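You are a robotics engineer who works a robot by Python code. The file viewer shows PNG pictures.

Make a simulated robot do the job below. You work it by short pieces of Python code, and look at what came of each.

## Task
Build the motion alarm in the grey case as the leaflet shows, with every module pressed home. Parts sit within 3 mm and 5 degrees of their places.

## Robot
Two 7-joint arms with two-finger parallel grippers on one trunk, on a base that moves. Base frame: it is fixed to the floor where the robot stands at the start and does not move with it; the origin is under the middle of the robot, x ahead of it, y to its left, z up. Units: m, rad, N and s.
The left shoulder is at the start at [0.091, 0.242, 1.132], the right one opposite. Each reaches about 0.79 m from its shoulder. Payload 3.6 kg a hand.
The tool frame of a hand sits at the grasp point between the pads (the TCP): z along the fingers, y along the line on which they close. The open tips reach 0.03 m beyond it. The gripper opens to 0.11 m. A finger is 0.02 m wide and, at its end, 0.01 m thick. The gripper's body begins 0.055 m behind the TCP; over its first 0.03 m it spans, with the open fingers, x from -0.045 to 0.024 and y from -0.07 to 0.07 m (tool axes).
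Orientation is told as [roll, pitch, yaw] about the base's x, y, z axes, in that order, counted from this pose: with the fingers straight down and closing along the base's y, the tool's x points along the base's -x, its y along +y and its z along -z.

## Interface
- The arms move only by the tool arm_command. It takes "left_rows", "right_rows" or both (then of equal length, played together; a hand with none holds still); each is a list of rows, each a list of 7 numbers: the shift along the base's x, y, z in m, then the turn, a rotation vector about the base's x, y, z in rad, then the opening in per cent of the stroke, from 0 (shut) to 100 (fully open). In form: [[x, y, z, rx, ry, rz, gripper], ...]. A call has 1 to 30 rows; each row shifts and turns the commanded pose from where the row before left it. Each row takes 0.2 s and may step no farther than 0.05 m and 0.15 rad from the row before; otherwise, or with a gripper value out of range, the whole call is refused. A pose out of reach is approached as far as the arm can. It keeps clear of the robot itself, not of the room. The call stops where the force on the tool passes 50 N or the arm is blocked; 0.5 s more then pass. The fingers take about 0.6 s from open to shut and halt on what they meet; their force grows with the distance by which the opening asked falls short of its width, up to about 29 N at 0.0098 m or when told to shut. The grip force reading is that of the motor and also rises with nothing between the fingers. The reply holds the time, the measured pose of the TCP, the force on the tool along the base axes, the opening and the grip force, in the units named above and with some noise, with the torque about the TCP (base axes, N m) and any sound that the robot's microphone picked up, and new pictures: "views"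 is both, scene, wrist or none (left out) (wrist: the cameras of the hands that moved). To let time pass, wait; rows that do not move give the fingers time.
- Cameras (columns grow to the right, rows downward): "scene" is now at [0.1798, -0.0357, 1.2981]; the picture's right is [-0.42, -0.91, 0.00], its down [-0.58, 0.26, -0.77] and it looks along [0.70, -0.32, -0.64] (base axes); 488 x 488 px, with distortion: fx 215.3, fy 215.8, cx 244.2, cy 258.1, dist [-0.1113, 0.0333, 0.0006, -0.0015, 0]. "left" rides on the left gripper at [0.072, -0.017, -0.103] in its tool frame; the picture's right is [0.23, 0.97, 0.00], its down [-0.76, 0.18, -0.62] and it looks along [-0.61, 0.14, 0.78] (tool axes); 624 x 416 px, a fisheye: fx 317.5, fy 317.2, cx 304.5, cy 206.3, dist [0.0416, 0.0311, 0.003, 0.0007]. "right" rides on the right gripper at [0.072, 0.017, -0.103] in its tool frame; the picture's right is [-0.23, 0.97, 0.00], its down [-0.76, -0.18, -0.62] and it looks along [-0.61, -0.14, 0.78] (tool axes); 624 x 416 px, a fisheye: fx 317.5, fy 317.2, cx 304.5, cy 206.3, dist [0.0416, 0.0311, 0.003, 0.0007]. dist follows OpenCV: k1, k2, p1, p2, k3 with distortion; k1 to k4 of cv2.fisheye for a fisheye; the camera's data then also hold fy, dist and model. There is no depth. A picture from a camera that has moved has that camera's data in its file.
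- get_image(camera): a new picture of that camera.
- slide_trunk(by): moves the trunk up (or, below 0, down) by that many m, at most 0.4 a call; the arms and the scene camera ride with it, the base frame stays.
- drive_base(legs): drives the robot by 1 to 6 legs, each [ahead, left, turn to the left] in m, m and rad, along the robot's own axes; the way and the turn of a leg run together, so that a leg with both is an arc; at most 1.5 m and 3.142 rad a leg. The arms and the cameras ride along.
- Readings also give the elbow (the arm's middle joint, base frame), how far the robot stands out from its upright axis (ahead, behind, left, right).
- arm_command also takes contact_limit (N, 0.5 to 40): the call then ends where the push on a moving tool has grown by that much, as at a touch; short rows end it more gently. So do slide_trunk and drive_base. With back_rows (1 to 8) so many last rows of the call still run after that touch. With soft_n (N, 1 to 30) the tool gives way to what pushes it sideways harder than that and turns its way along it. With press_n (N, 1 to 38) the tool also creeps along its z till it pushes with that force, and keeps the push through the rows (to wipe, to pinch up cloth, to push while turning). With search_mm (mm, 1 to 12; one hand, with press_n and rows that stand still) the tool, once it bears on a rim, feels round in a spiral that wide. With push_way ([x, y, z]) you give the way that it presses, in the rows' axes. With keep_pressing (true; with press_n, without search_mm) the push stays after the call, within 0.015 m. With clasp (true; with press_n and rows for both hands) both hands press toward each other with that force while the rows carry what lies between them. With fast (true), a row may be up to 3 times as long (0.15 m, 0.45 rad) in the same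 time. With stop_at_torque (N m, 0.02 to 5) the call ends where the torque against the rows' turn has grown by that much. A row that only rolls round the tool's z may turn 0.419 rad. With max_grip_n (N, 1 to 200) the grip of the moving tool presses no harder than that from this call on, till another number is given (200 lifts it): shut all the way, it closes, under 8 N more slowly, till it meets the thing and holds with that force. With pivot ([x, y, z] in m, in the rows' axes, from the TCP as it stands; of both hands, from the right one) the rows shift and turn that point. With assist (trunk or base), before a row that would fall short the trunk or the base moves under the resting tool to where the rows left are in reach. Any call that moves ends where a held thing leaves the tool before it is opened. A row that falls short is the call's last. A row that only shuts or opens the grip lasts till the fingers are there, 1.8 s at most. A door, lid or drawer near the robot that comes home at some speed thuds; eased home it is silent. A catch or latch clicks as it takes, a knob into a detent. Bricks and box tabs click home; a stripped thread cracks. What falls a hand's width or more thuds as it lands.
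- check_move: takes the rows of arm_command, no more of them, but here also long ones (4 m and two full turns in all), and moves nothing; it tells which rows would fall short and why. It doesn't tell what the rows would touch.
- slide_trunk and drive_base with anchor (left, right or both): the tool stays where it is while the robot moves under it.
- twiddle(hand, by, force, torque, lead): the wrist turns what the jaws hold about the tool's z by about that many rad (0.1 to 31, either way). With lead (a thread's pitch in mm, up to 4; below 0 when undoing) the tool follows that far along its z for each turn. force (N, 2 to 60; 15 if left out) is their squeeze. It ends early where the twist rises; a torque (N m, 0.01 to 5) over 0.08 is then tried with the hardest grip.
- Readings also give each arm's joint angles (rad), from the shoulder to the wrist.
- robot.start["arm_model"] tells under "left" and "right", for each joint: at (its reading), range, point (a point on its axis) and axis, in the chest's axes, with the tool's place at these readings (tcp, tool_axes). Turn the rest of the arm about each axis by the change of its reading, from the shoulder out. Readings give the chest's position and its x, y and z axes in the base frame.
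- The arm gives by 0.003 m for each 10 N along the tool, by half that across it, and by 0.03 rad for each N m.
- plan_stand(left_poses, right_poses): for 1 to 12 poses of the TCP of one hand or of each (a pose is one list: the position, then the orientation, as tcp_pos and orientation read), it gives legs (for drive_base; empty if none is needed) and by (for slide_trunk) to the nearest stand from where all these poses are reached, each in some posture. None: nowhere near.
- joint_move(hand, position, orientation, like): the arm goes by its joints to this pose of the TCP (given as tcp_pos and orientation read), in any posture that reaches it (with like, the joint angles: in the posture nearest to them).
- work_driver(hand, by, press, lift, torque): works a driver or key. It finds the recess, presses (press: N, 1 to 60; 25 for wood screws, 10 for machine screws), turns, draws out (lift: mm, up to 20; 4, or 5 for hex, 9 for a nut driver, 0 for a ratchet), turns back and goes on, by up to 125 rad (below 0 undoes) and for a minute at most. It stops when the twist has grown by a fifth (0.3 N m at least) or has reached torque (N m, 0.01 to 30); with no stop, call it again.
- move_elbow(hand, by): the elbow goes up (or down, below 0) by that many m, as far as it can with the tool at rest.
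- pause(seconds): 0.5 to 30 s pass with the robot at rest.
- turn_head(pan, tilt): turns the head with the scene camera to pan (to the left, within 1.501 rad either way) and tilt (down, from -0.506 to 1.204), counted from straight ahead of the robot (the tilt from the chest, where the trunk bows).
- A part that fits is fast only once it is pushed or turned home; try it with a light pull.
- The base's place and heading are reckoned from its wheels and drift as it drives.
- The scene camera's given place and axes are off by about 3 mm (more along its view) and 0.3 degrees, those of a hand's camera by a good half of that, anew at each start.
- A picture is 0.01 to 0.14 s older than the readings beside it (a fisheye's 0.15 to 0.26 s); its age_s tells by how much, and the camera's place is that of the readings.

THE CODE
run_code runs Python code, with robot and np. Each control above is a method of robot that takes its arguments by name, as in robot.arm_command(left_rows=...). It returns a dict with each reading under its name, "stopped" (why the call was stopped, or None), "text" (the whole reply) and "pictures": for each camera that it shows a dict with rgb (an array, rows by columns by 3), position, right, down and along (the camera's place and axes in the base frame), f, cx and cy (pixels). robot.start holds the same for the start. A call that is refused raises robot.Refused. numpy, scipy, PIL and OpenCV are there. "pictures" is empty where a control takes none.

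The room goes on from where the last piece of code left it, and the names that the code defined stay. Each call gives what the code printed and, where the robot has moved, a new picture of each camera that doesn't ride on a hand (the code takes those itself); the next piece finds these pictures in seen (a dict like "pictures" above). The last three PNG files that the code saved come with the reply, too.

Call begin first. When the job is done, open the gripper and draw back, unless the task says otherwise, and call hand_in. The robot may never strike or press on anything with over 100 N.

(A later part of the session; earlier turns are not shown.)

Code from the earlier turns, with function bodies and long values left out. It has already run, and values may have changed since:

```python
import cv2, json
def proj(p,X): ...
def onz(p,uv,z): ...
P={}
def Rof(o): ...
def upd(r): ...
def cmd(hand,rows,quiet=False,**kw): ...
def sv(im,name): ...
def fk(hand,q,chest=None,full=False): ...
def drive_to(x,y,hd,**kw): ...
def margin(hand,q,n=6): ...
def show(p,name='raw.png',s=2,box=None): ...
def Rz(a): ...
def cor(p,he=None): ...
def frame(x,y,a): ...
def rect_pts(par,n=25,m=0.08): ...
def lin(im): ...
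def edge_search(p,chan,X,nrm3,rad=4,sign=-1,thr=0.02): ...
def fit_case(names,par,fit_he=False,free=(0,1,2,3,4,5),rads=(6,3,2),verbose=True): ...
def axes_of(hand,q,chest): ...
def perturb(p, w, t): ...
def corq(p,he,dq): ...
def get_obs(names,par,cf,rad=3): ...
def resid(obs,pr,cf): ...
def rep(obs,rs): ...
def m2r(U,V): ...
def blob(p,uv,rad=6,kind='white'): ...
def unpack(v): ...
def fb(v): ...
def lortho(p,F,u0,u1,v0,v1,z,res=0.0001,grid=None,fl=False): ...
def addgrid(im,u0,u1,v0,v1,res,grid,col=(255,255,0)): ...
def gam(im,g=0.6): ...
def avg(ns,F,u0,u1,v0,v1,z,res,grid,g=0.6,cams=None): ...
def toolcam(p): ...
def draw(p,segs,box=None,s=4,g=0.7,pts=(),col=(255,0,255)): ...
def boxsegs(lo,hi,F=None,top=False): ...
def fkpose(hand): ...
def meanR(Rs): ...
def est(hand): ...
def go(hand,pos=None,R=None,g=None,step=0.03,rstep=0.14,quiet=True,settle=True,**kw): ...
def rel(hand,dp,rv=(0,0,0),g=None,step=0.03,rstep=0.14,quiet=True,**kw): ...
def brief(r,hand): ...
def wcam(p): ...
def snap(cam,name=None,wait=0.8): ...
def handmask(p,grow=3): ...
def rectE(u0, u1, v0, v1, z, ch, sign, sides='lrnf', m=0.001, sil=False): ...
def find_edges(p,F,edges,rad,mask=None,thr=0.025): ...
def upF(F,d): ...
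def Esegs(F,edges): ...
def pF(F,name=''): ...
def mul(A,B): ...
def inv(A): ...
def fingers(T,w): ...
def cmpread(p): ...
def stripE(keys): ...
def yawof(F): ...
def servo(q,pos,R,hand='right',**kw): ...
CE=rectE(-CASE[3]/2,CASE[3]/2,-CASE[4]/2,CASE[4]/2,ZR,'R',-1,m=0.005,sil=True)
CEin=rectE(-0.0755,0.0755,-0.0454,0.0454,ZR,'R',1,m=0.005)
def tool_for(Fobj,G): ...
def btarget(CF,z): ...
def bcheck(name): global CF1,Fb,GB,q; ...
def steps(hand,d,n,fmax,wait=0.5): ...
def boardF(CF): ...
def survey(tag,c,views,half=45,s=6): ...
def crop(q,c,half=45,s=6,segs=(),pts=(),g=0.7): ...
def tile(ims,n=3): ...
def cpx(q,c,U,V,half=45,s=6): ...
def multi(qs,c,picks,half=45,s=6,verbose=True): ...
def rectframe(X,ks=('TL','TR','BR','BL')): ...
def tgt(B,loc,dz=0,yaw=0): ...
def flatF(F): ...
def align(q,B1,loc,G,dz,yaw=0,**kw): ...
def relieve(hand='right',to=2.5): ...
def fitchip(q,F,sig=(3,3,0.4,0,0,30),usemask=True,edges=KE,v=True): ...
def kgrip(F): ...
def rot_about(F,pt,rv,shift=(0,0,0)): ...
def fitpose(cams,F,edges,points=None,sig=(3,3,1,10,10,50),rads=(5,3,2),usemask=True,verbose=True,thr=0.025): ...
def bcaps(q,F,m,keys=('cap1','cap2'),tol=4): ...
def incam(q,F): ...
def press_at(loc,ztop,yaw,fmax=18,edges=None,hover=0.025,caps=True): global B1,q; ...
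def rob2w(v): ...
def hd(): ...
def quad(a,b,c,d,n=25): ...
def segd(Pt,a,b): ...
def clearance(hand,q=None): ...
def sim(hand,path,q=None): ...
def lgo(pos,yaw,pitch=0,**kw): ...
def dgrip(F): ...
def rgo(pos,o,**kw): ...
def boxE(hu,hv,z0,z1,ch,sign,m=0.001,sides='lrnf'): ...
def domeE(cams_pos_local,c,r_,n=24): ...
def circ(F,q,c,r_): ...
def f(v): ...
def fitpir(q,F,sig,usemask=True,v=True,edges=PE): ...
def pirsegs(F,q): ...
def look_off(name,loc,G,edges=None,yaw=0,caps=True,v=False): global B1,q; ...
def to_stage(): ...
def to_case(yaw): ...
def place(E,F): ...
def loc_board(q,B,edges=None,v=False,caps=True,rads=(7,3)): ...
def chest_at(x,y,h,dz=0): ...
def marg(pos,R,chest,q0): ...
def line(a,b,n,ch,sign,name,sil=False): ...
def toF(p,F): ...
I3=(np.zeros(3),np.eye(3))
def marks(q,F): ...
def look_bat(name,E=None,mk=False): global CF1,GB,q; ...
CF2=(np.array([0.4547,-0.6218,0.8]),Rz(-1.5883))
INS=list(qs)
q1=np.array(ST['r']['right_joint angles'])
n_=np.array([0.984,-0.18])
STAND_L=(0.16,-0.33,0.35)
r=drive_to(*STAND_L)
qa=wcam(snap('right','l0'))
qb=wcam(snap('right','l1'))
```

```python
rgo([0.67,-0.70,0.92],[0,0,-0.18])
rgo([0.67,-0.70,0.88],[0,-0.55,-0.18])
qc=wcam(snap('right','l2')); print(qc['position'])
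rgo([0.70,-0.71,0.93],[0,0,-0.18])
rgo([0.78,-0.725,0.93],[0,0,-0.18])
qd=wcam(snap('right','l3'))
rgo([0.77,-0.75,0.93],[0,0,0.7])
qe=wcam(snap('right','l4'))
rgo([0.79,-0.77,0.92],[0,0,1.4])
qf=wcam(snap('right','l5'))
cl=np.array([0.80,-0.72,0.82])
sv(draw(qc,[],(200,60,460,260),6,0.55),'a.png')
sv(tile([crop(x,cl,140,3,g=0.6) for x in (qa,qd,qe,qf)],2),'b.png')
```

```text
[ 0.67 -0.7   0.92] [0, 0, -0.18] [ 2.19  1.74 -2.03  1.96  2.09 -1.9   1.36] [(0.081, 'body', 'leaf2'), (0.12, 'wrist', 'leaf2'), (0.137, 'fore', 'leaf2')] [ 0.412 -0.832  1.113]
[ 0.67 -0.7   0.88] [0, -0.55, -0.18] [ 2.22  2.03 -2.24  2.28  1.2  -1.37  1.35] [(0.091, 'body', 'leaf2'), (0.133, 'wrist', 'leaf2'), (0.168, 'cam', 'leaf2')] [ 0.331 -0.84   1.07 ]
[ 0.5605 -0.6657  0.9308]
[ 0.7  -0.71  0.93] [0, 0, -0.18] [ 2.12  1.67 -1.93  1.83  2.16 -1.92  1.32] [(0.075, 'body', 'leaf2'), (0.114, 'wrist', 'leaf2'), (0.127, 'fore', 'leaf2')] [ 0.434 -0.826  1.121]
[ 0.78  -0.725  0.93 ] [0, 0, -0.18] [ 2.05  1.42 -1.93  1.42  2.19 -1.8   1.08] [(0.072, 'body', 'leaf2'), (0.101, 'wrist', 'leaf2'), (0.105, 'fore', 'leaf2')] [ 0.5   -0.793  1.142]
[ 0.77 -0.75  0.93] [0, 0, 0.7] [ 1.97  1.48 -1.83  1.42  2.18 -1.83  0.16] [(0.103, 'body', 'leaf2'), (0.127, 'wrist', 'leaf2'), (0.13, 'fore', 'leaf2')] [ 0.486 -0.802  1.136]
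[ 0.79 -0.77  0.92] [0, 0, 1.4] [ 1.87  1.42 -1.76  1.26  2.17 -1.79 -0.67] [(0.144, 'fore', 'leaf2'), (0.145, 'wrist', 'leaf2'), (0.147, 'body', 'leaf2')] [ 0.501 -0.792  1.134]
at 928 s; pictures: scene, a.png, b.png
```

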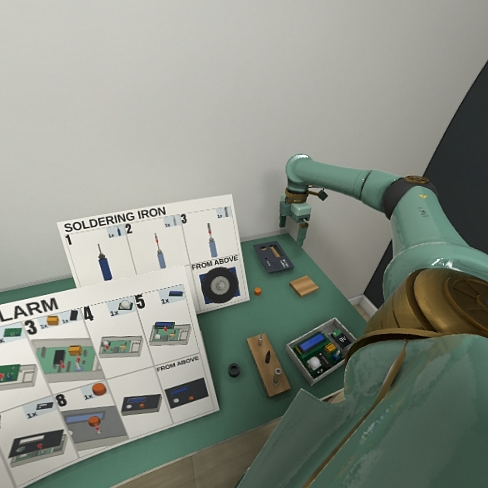

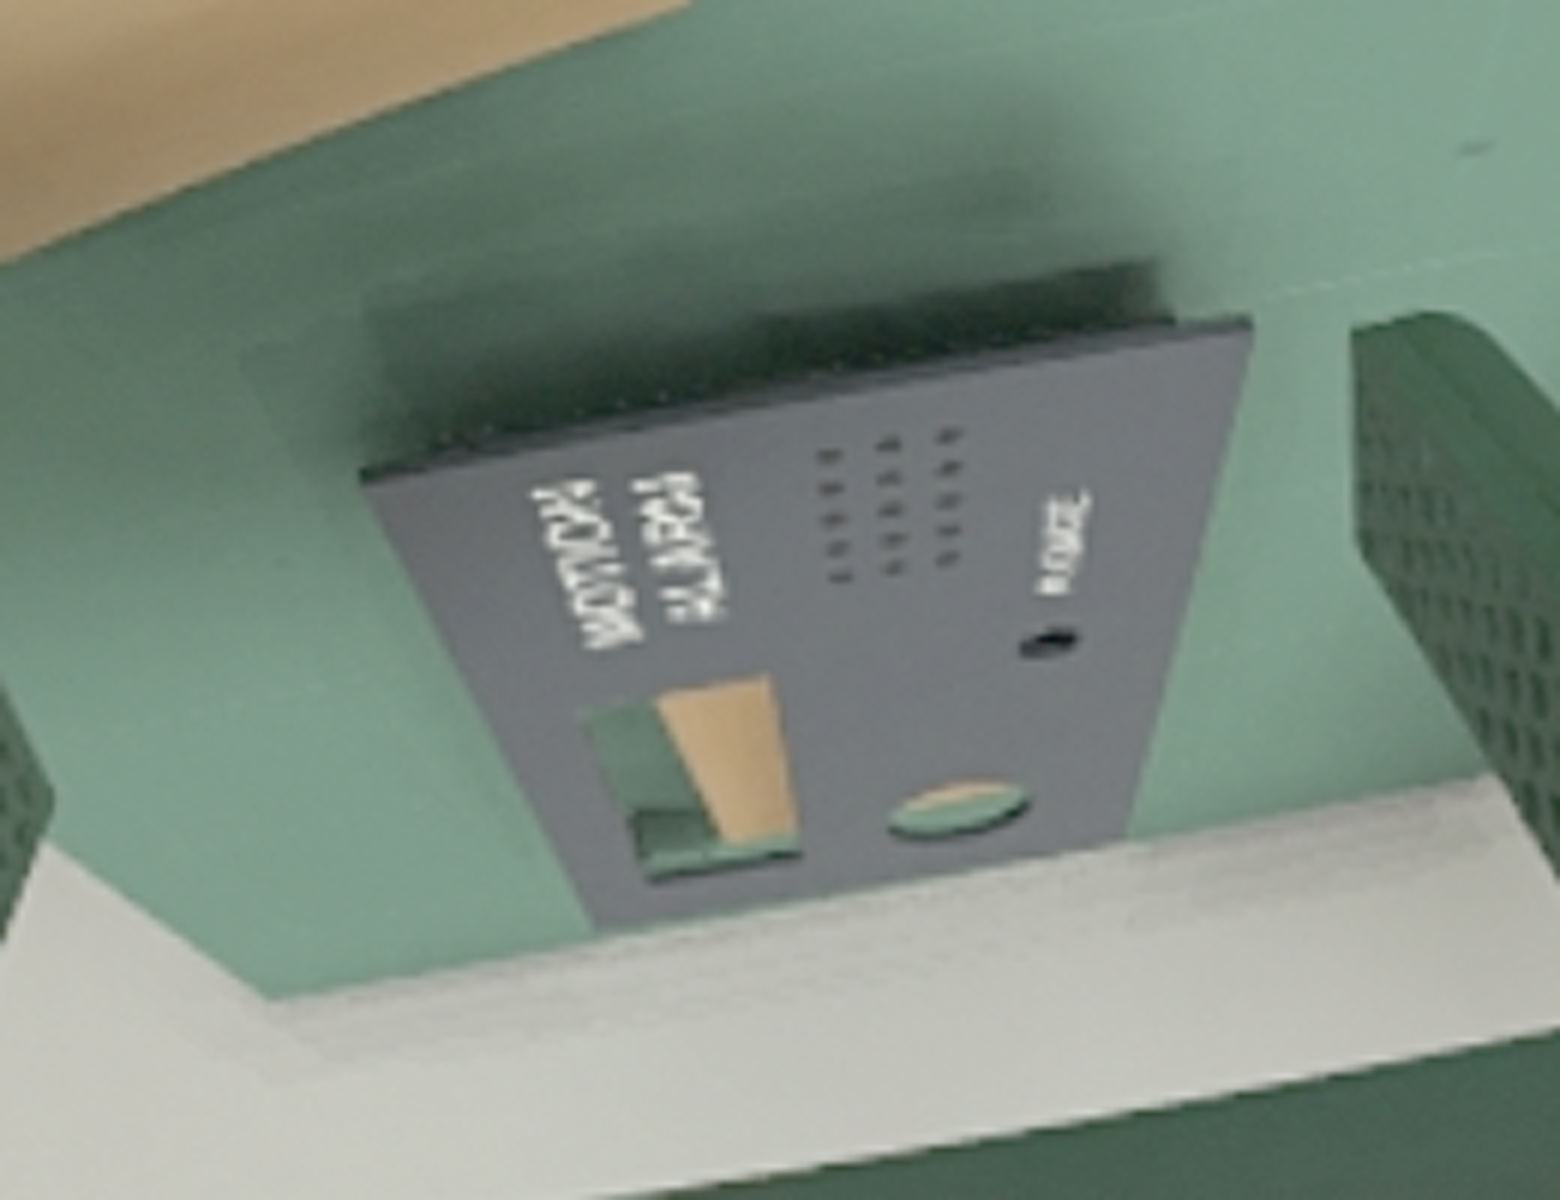

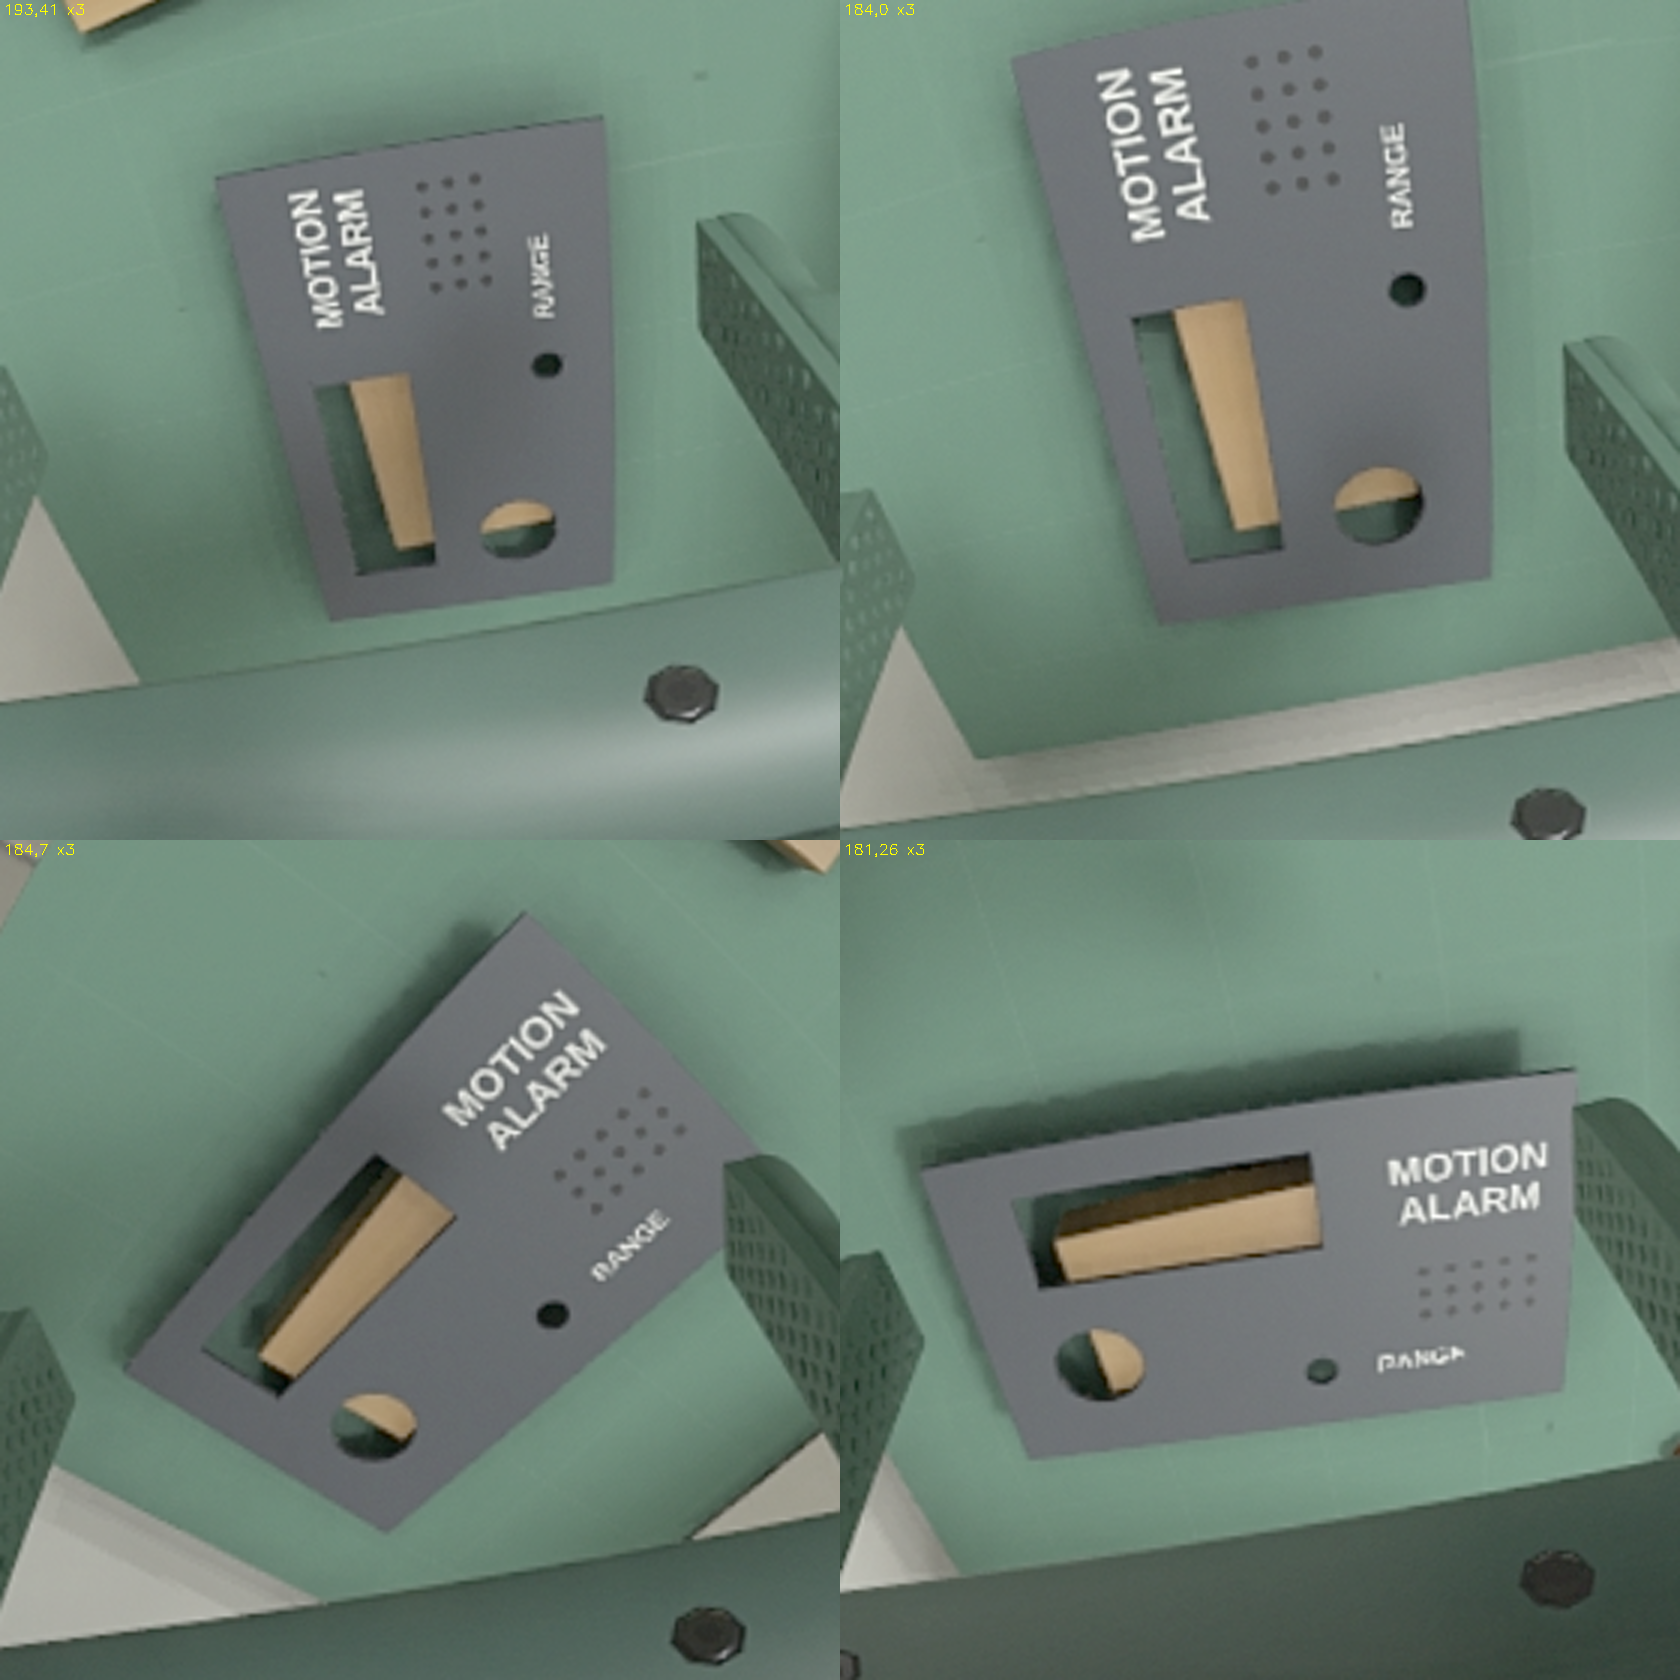

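```python
picks=[dict(TR=(215,179),BR=(604,118),BL=(614,583),TL=(331,621),wTR=(313,387),wBR=(409,372),wBL=(437,565),wTL=(356,576),pot=(546,365),dome=(518,529),d1=(421,186),d2=(487,280),d3=(474,179),d4=(436,287)),
dict(TR=(170,58),BL=(653,578),TL=(321,625),wTR=(291,317),wBR=(403,297),wBL=(445,549),wTL=(350,565),pot=(567,289),dome=(539,506),d1=(411,62),d3=(475,52),d4=(432,187),d2=(493,179)),
dict(TR=(526,71),BL=(387,694),TL=(124,530),wTR=(378,313),wBR=(457,377),wBL=(279,559),wTL=(201,509),pot=(552,474),dome=(374,586),d1=(644,252),d3=(680,289),d4=(559,335),d2=(596,368)),
dict(TL=(80,328),TR=(737,231),BR=(723,549),BL=(190,620),wTL=(170,359),wTR=(471,312),wBR=(483,407),wBL=(199,449),pot=(482,530),dome=(260,525),d1=(692,417),d3=(690,461),d4=(583,431),d2=(586,474))]
XL,qL=multi([qa,qd,qe,qf],cl,picks,140,3)
FL=rectframe(XL)
LE=rectE(-0.0784,0.0784,-0.0483,0.0483,0,'BG',-1,m=0.004)
FL2=fitpose(qL,FL,LE,sig=(2,2,2,10,10,20),rads=(3,2,1.5),thr=0.01); pF(FL2)
FLc=fitpose([qc],FL2,rectE(-0.0784,0.0784,-0.0483,0.0483,0,'BG',-1,'lnf',m=0.004),sig=(2,2,1,1,1,5),rads=(3,2,1.5),thr=0.01); pF(FLc)
# near end face, seen from the low view: plate edge plane and lip plane
def vortho(p,F,u,v0,v1,z0,z1,res=0.00005):
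    v,z=np.meshgrid(np.arange(v0,v1,res),np.arange(z1,z0,-res)); X=F[0]+np.stack([np.full_like(v,u),v,z],-1)@F[1].T
    uv=proj(p,X).astype(np.float32); return cv2.remap(p['rgb'],uv[...,0],uv[...,1],cv2.INTER_CUBIC)
ims=[]
for u in (0.0784,0.0750):
    im=gam(vortho(qc,FLc,u,-0.055,0.055,-0.015,0.006,0.00006),0.45).copy()
    for z in range(-14,6,2): 
        y=int((6-z)/0.06); cv2.putText(im,str(z),(2,y+4),0,0.4,(255,255,0),1)
        for x in range(40,im.shape[1],83): cv2.line(im,(x,y),(x+6,y),(255,255,0),1)
    ims.append(im)
sv(np.vstack(ims),'a.png')
```

```text
BL [ 887.5 -682.5  819.1]
BR [ 735.2 -648.   819.2]
TL [ 866.1 -776.2  818.4]
TR [ 713.9 -741.3  819.5]
d1 [ 735.5 -695.8  819.9]
d2 [ 766.1 -688.9  819.8]
d3 [ 738.6 -682.8  820.1]
d4 [ 763.1 -701.9  819.6]
dome [ 851.9 -706.1  819. ]
pot [ 797.2 -681.6  819.3]
wBL [ 855.2 -734.1  819.3]
wBR [ 784.8 -717.8  819.1]
wTL [ 849.5 -759.8  819.3]
wTR [ 778.6 -743.4  819.9]
rms px 0.15283152380988646 cam shifts [[0.3, -0.3, 0.2], [-0.1, 0.4, 0.1], [-0.3, -0.0, -0.3], [0.1, -0.1, 0.0]]
size 156.1 95.9 slope 0.0036975033229763917 -0.0023601218676794515
 [ 800.7 -712.   819.1] rpy [0.     0.     2.9171]
{'BL': [-78.1, -48.1, 0.1], 'BR': [78.1, -47.8, 0.1], 'TL': [-78.1, 48.0, -0.7], 'TR': [78.1, 47.8, 0.4], 'd1': [67.2, -1.3, 0.8], 'd2': [38.9, -14.8, 0.7], 'd3': [67.0, -14.7, 1.1], 'd4': [38.9, -1.5, 0.5], 'dome': [-48.6, -17.2, -0.1], 'pot': [10.2, -28.9, 0.3], 'wBL': [-58.1, 9.4, 0.2], 'wBR': [14.3, 9.2, 0.0], 'wTL': [-58.2, 35.7, 0.2], 'wTR': [14.5, 35.5, 0.8]}
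  shift mm/mrad [-0.1  0.1 -0.2 -3.7 -1.  -1.2]
    r1:-0.2(30) n2:0.2(28) f3:0.0(28)
    l0:0.4(30) r1:0.2(14) n2:0.2(29) f3:0.0(30)
    l0:-0.2(30) r1:0.1(25) n2:-0.2(25) f3:0.0(18)
    l0:0.0(30) r1:0.0(16) n2:-0.2(30) f3:0.2(8)
 [ 800.8 -712.2  818.9] rpy [-0.0036 -0.001   2.9159]
  shift mm/mrad [ 0.5  0.6 -0.8  0.1 -0.1 -0.6]
    l0:0.0(27) n1:0.0(28) f2:0.0(26)
 [ 800.2 -712.7  818.1] rpy [-0.0036 -0.0011  2.9153]
at 928 s; pictures: a.png
```

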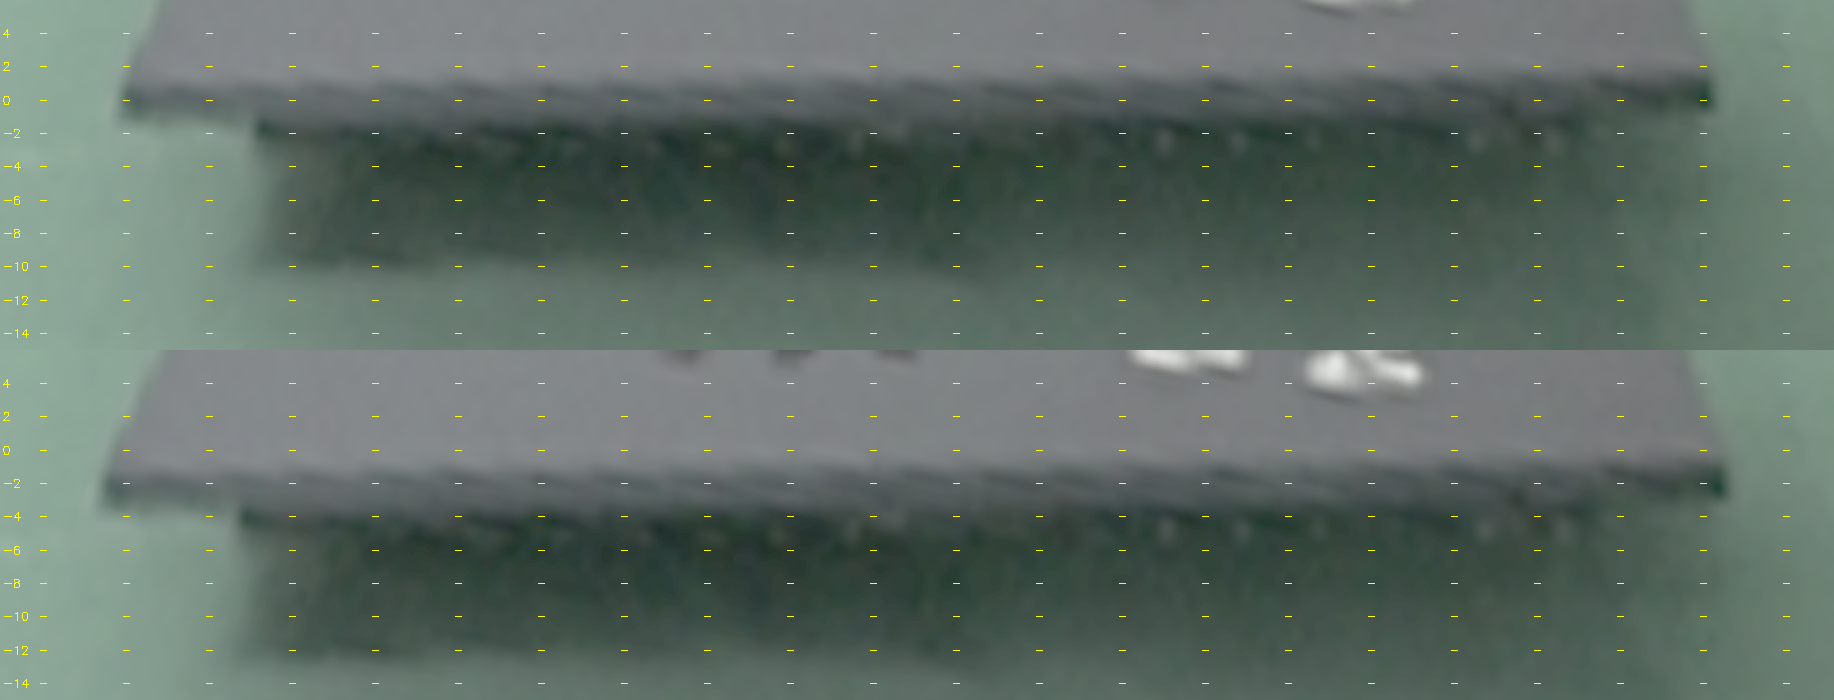

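```python
FL=(np.array([0.8008,-0.7121,0.8189]),Rz(2.9163))
yl=2.9163-np.pi
pg=FL[0]+FL[1]@[0.005,0,0]
rgo([0.79,-0.74,0.92],[0,0,0.5],g=0)
rgo([pg[0],pg[1],0.88],[0,0,yl])
go('right',[pg[0],pg[1],0.854],Rof([0,0,yl]),step=0.008,contact_limit=3)
r=steps('right',(0,0,-0.0008),14,2.0)
q=wcam(snap('right','l6')); print(q['T'][0])
rel('right',[0,0,0.012],step=0.004)
cmd('right',[[0,0,0,0,0,0,100]],quiet=True)
q=wcam(snap('right','l7')); print(q['T'][0],q['w'],clearance('right'))
sv(draw(q,Esegs(FL,LE),None,2,0.6),'a.png')
```

```text
[ 0.79 -0.74  0.92] [0, 0, 0.5] [ 1.87  1.4  -1.76  1.34  2.17 -1.79  0.33] [(0.086, 'body', 'leaf2'), (0.114, 'wrist', 'leaf2'), (0.115, 'fore', 'leaf2')] [ 0.505 -0.789  1.135]
[ 0.796 -0.711  0.88 ] [0, 0, -0.225292653589793] [ 1.86  1.34 -1.89  1.35  2.12 -1.62  1.06] [(0.073, 'body', 'leaf2'), (0.078, 'fore', 'leaf2'), (0.083, 'wrist', 'leaf2')] [ 0.522 -0.777  1.132]
0 fk [ 795.4 -711.1  853.2] z 0.8516 F [ 0.4  0.  -0.3] T [0.01, -0.03, 0.01] w 0.0 []
1 fk [ 795.8 -711.1  852.9] z 0.851 F [ 0.7  0.5 -0.5] T [-0.02, 0.0, -0.02] w 0.0 []
2 fk [ 795.2 -710.7  851.3] z 0.8513 F [ 1.  -0.3  0.1] T [-0.03, 0.01, 0.01] w 0.0 []
3 fk [ 795.7 -711.1  850.7] z 0.8502 F [ 0.7 -0.4 -0.1] T [-0.02, 0.01, 0.01] w 0.0 []
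4 fk [ 795.3 -712.3  850.4] z 0.8485 F [-0.6  0.8  0. ] T [-0.02, 0.01, 0.0] w 0.0 []
5 fk [ 795.8 -711.7  849.7] z 0.8482 F [ 0.7 -1.   2. ] T [0.0, 0.05, 0.02] w 0.0 []
[ 0.7947 -0.711   0.8486]
[ 0.7957 -0.7108  0.8608] 0.1099 ([(0.08, 'body', 'leaf2'), (0.082, 'fore', 'leaf2'), (0.087, 'wrist', 'leaf2')], array([ 0.524, -0.776,  1.127]))
at 943 s; pictures: scene, a.png
```

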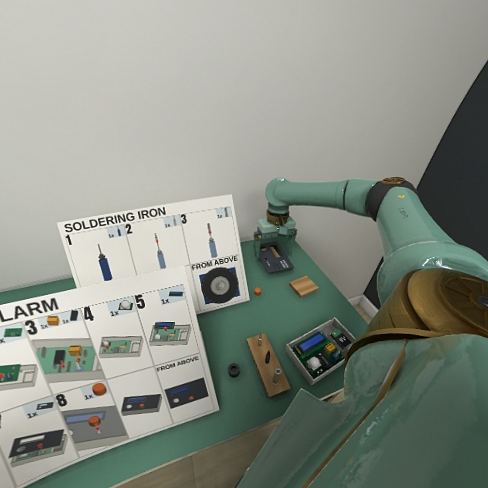

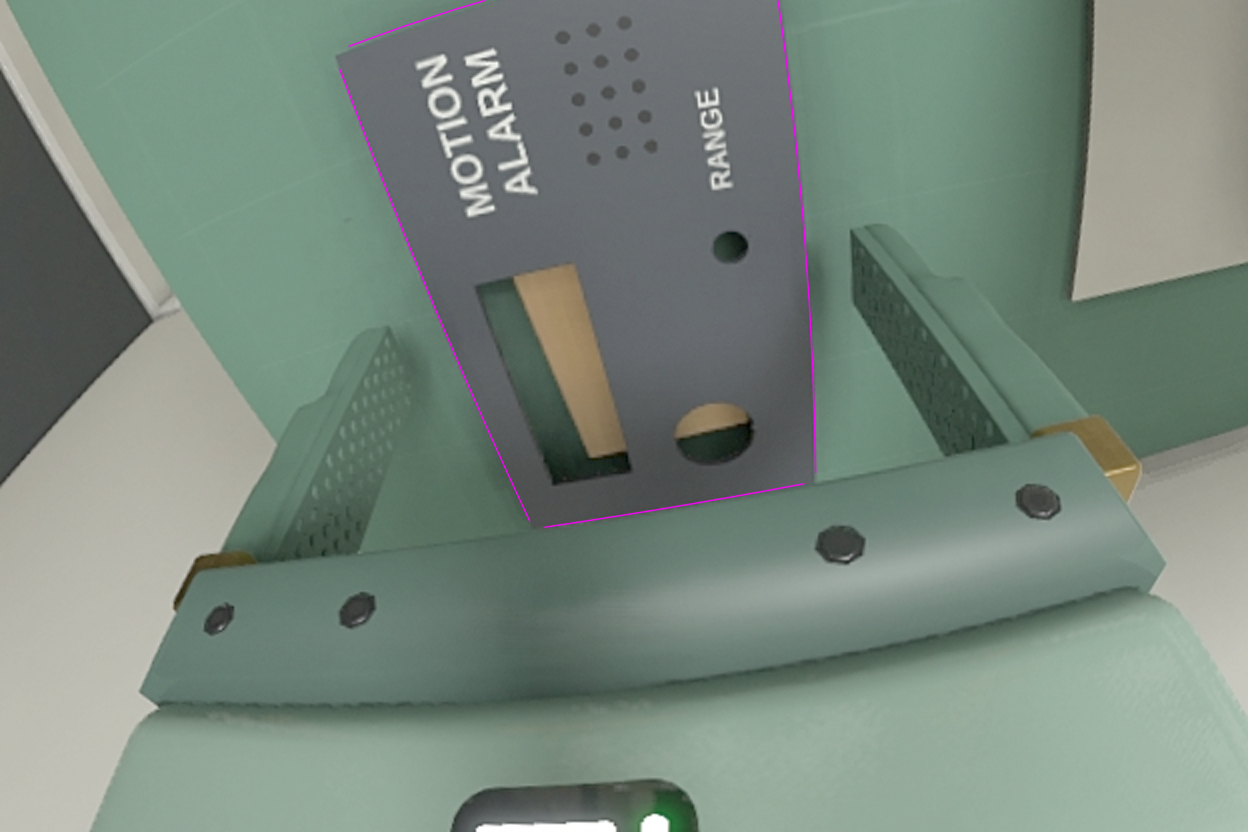

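```python
LE=rectE(-0.0783,0.0783,-0.0482,0.0482,0,'BG',-1,m=0.004)
F7=fitpose([q],FL,LE,sig=(2,2,0.5,3,3,20),rads=(3,2,1.5),thr=0.01); pF(F7)
# dot model
DOTS=[]
for u in np.linspace(0.0389,0.0671,5):
    for v in (-0.0014,-0.0081,-0.0148):
        obs=[]
        for qq,FF in ((q,F7),(qL[1],FL2)):
            b=blob(qq,proj(qq,FF[0]+FF[1]@[u,v,0]),5 if qq is q else 4,'dark'); lc_=toF(qq,FF); obs.append(onz(lc_,b,0))
        DOTS.append(np.mean(obs,0))
        if v==-0.0014: print(np.round(np.array(obs)[:,:2]*1000,2).tolist())
DOTS=np.array(DOTS)
def dots(qq,F,rad=6):
    out=[]
    for X in DOTS:
        u=proj(qq,F[0]+F[1]@X)
        if 8<u[1]<400: out.append((X,blob(qq,u,rad,'dark')))
    return out
pg=F7[0]+F7[1]@[0.005,0,0]
r=servo(q,[pg[0],pg[1],0.8445],Rof([0,0,yawof(F7)-np.pi]),step=0.003,contact_limit=2.5); brief(r,'right')
q=wcam(snap('right','l8')); F8=fitpose([q],F7,LE,points=[dots(q,F7)],sig=(2,2,0.7,3,3,20),rads=(3,2,1.5),thr=0.01,verbose=False); pF(F8); pF(mul(inv(q['T']),F8),'in tool'); print(q['T'][0])
sv(draw(q,Esegs(F8,LE),None,2,0.6),'a.png')
```

```text
shift mm/mrad [-0.9 -0.1  0.7  0.3 -0.7 -3.2]
    r1:0.0(10) n2:-0.0(25) f3:-0.1(27)
 [ 801.7 -712.2  819.6] rpy [ 0.0003 -0.0007  2.9131]
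[[38.94, -1.48], [38.88, -1.51]]
[[46.01, -1.44], [45.89, -1.46]]
[[53.04, -1.45], [52.86, -1.55]]
[[60.14, -1.48], [59.98, -1.55]]
[[67.15, -1.48], [66.98, -1.49]]
  servo [  1.1  -0.2 -16.3] [-4.7 -5.4 -3.7]
right t 944.7 pos [0.7953, -0.7119, 0.8442] ori [0.001, -0.003, -0.223] F [-0.4, 0.3, -0.9] T [0.01, -0.03, 0.01] w 0.1099 ff 0.1 
 [ 800.6 -713.4  819.7] rpy [ 0.0003 -0.0007  2.9156]
in tool [-4.2 -0.2 25.1] rpy [-3.1412  0.0024  0.003 ]
[ 0.7965 -0.7122  0.8448]
at 946 s; pictures: scene, a.png
```

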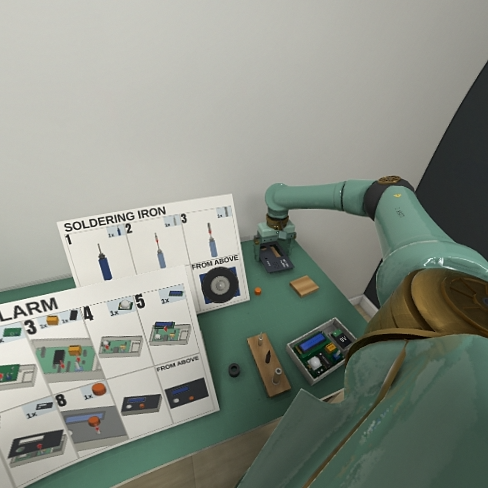

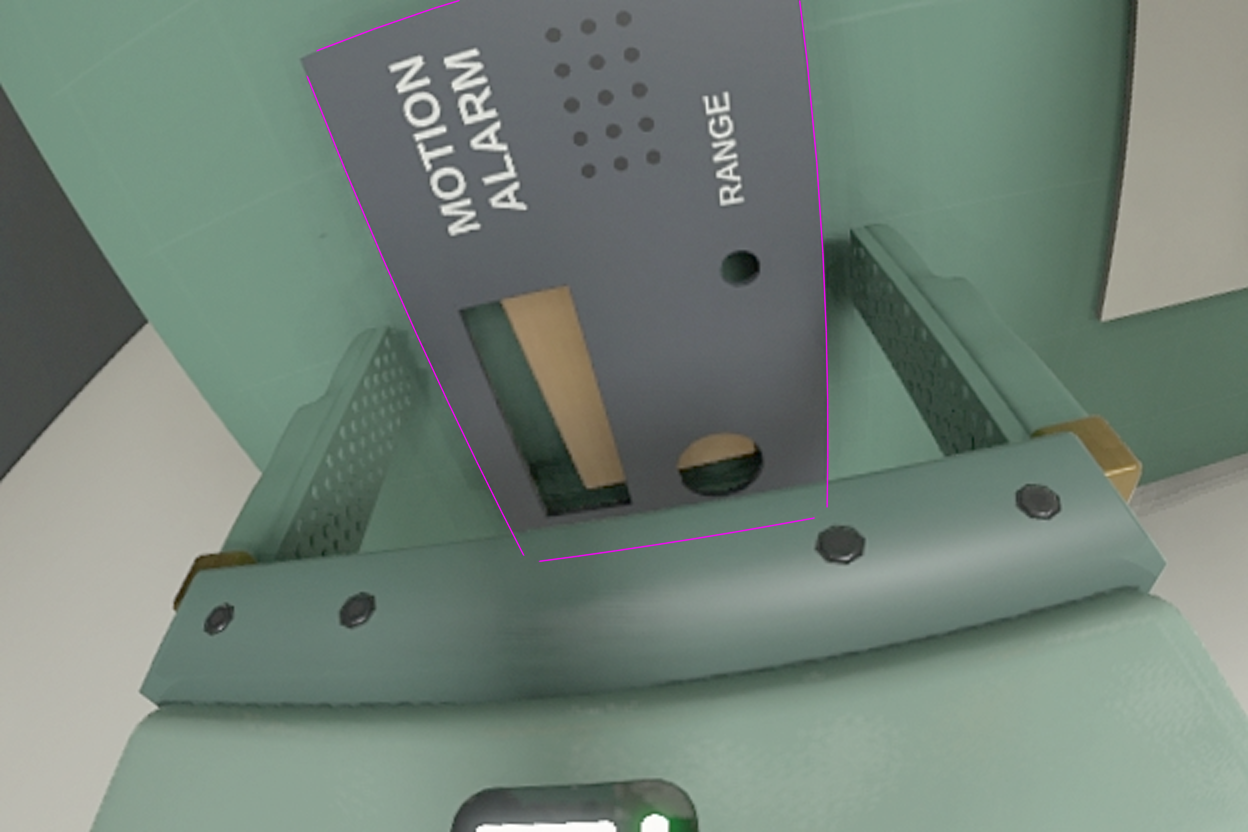

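```python
r=cmd('right',[[0,0,0,0,0,0,92]],quiet=True); r=cmd('right',[[0,0,0,0,0,0,0]],max_grip_n=29); r=upd(robot.pause(seconds=0.8)); brief(r,'right')
def lid_in_hand(name,G,v=False):
    tq=toolcam(P[name]); G2=fitpose([tq],G,LE,points=[dots(tq,G)],sig=(2,2,1,20,20,20),rads=(3,2,1.5),thr=0.01,verbose=v); pF(G2,'lid in tool'); return G2
q=wcam(snap('right','l9')); GL=lid_in_hand('l9',mul(inv(q['T']),F8))
r=rel('right',[0,0,0.012],step=0.003,contact_limit=4); brief(r,'right')
q=wcam(snap('right','l10')); GL=lid_in_hand('l10',GL)
r=upd(robot.pause(seconds=1.5)); brief(r,'right')
q=wcam(snap('right','l11')); GL=lid_in_hand('l11',GL,True)
sv(draw(q,Esegs(mul(q['T'],GL),LE),None,2,0.6),'a.png')
```

```text
right t 947.0 pos [0.7956, -0.7118, 0.8437] ori [-0.001, 0.002, -0.224] F [-0.2, -0.2, 1.9] T [-0.02, 0.02, -0.03] w 0.0952 ff 29.3 
right t 947.8 pos [0.7956, -0.7118, 0.8437] ori [-0.001, 0.002, -0.224] F [-0.4, 0.6, 1.2] T [-0.01, -0.06, 0.0] w 0.0952 ff 28.8 
lid in tool [-4.7 -0.2 25.3] rpy [3.1373 0.0048 0.0013]
right t 949.8 pos [0.7968, -0.7118, 0.8577] ori [0.001, 0.004, -0.224] F [0.1, -0.1, -1.4] T [0.0, 0.01, -0.03] w 0.0952 ff 28.4 
lid in tool [-4.7 -0.2 25.3] rpy [3.1367 0.0028 0.0012]
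right t 952.1 pos [0.7968, -0.7118, 0.8575] ori [0.001, 0.004, -0.224] F [0.5, -0.4, -0.2] T [0.0, -0.03, -0.01] w 0.0952 ff 28.4 
  shift mm/mrad [ 0.   0.  -0.  -0.6 -1.7 -0.1]
    r1:0.2(9) n2:0.0(16) f3:-0.0(18)
    pts [ 0.1  0.1  0.1  0.1  0.1 -0.  -0.1  0.  -0.   0.1 -0.  -0.1  0.1 -0.
 -0.1  0.  -0.1 -0.   0.1  0.  -0.   0.  -0.1 -0.   0.   0.1  0.1 -0.
 -0.  -0.1]
lid in tool [-4.7 -0.2 25.4] rpy [3.1361 0.0044 0.0013]
at 953 s; pictures: scene, a.png
```

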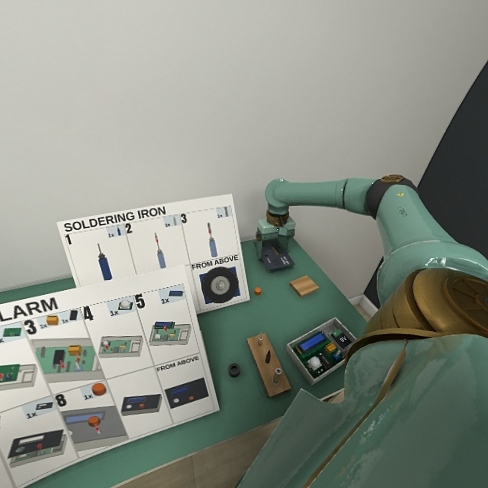

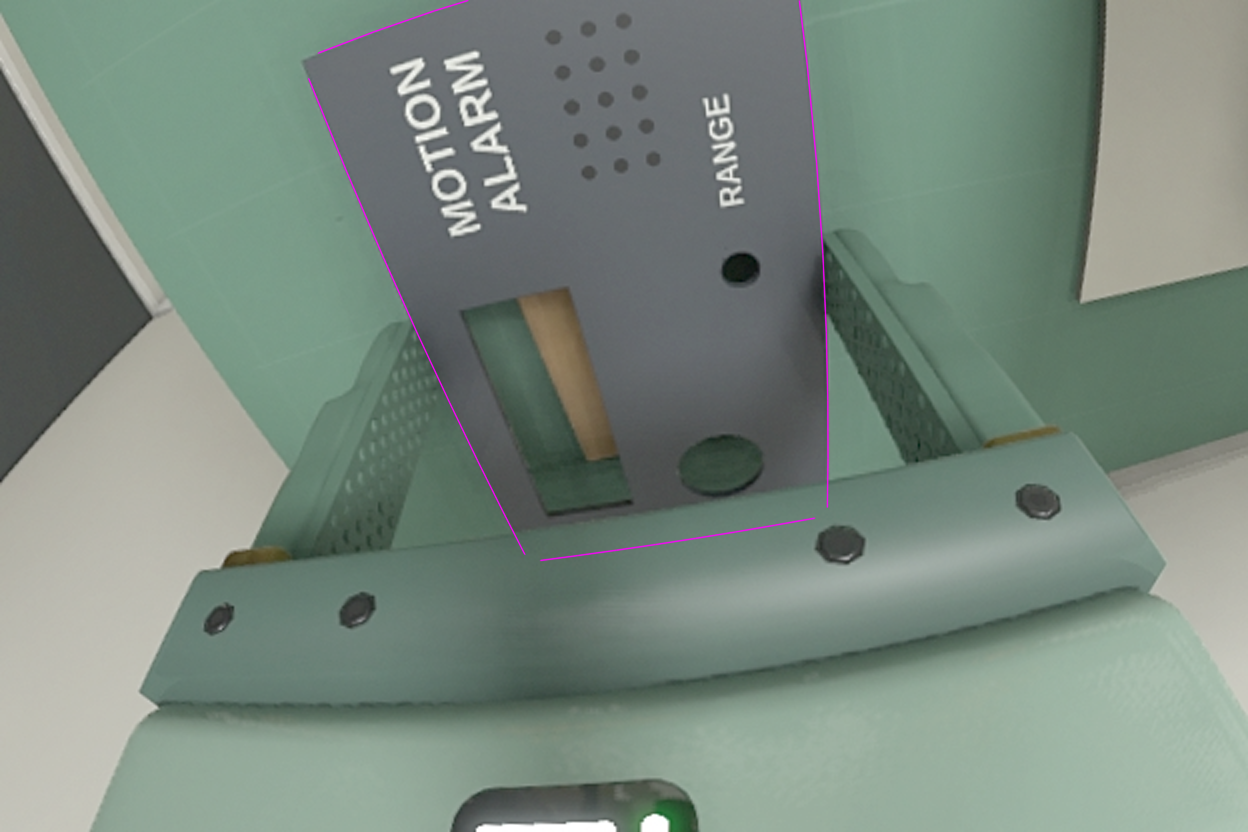

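```python
rgo([0.785,-0.715,0.92],[0,0,-0.22],step=0.012)
rgo([0.60,-0.68,0.935],[0,0,0.4],step=0.015,rstep=0.06)
r=drive_to(0.135,-0.26,-0.16,anchor='right'); print(r['right_tcp_pos'],r['right_joint angles'],r['right_gripper_width'],clearance('right'),clearance('left'))
upd(robot.turn_head(pan=-0.65,tilt=0.85))
q=wcam(snap('right','l12')); GL=lid_in_hand('l12',GL)
```

```text
[ 0.785 -0.715  0.92 ] [0, 0, -0.22] [ 1.99  1.4  -1.9   1.43  2.17 -1.76  1.13] [(0.066, 'body', 'leaf2'), (0.091, 'wrist', 'leaf2'), (0.092, 'fore', 'leaf2')] [ 0.507 -0.79   1.139]
[ 0.6   -0.68   0.935] [0, 0, 0.4] [ 2.    1.92 -1.74  2.26  2.22 -2.03  0.98] [(0.145, 'body', 'leaf2'), (0.16, 'wrist', 'leaf2'), (0.184, 'fore', 'leaf2')] [ 0.361 -0.842  1.103]
base [0.1362, -0.2585, -0.159] stopped None chest [0.207, -0.2713, 1.128]
right t 965.1 pos [0.6018, -0.6774, 0.9351] ori [0.002, 0.004, 0.397] F [0.1, -0.4, -0.7] T [0.07, 0.02, -0.03] w 0.0952 ff 29.2 
[0.6018, -0.6774, 0.9351] [1.962, 1.011, -1.82, 1.679, 2.213, -1.777, 0.653] 0.0952 ([(0.142, 'body', 'leaf2'), (0.157, 'wrist', 'leaf2'), (0.181, 'fore', 'leaf2')], array([ 0.336, -0.788,  1.152])) ([(0.197, 'body', 'leaf1'), (0.234, 'wrist', 'leaf1'), (0.281, 'cam', 'leaf1')], array([0.409, 0.204, 1.264]))
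lid in tool [-4.7 -0.2 25.3] rpy [3.1362 0.0038 0.0007]
at 967 s; pictures: scene
```

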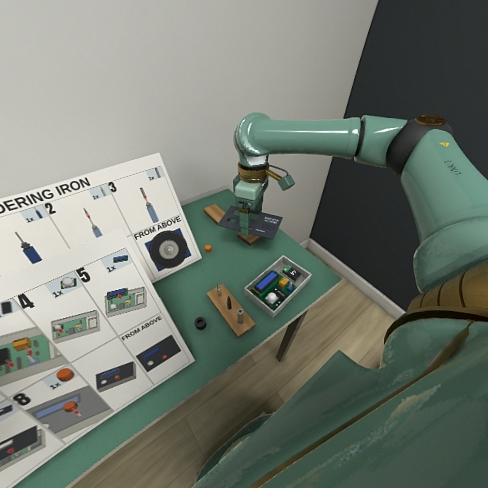

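```python
rgo([0.565,-0.628,0.91],[0,0,1.555],step=0.015,rstep=0.06)
q=wcam(snap('right','l13')); GL=lid_in_hand('l13',GL)
def lidmask(q,grow=0.002):
    m=handmask(q).copy().astype(np.uint8); Fw=mul(q['T'],GL)
    a,b=0.078+grow,0.048+grow; per=np.vstack([np.linspace(p0,p1,20) for p0,p1 in (((-a,-b,0),(a,-b,0)),((a,-b,0),(a,b,0)),((a,b,0),(-a,b,0)),((-a,b,0),(-a,-b,0)))])
    cv2.fillPoly(m,[np.round(proj(q,Fw[0]+per@Fw[1].T)).astype(np.int32)],1); return m>0
CF3=fitpose([q],CF2,CE+CEin,sig=(8,8,1,1,1,30),rads=(10,5,3,2),usemask=lidmask(q)); pF(CF3)
sv(draw(q,Esegs(CF3,CE+CEin),None,2,0.7),'a.png')
lin=[toF(qq,fitpose([qq],CF2,CE+CEin,sig=(3,3,0.5,1,1,20),rads=(4,2.5,1.5),verbose=False)) for qq in INS]
ims=[lortho(p,I3,-0.002,0.022,-0.041,-0.017,0.0387,0.00008,grid=0.005) for p in lin]
ims2=[lortho(p,I3,-0.062,0.018,0.006,0.040,0.0303,0.00009,grid=0.005) for p in (lin[1],lin[2],lin[4],lin[5])]
A=np.hstack(ims); Bm=tile(ims2,2); W=max(A.shape[1],Bm.shape[1])
sv(np.vstack([np.pad(A,((0,0),(0,W-A.shape[1]),(0,0))),np.pad(Bm,((0,0),(0,W-Bm.shape[1]),(0,0)))]),'b.png')
```

```text
[ 0.565 -0.628  0.91 ] [0, 0, 1.555] [ 1.79  1.04 -1.66  1.91  2.11 -1.81 -0.28] [(0.112, 'body', 'leaf2'), (0.153, 'wrist', 'leaf2'), (0.183, 'fore', 'leaf2')] [ 0.33  -0.793  1.123]
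lid in tool [-4.7 -0.2 25.4] rpy [3.1357 0.004  0.0004]
  shift mm/mrad [ 2.1 -0.1  0.2  0.  -0.1  0.1]
    l0:-0.2(4) n2:-0.2(25) l4:0.3(4) n6:0.2(25) f7:0.0(4)
 [ 454.5 -623.9  800.2] rpy [ 0.     -0.0001 -1.5882]
at 973 s; pictures: scene, a.png, b.png
```

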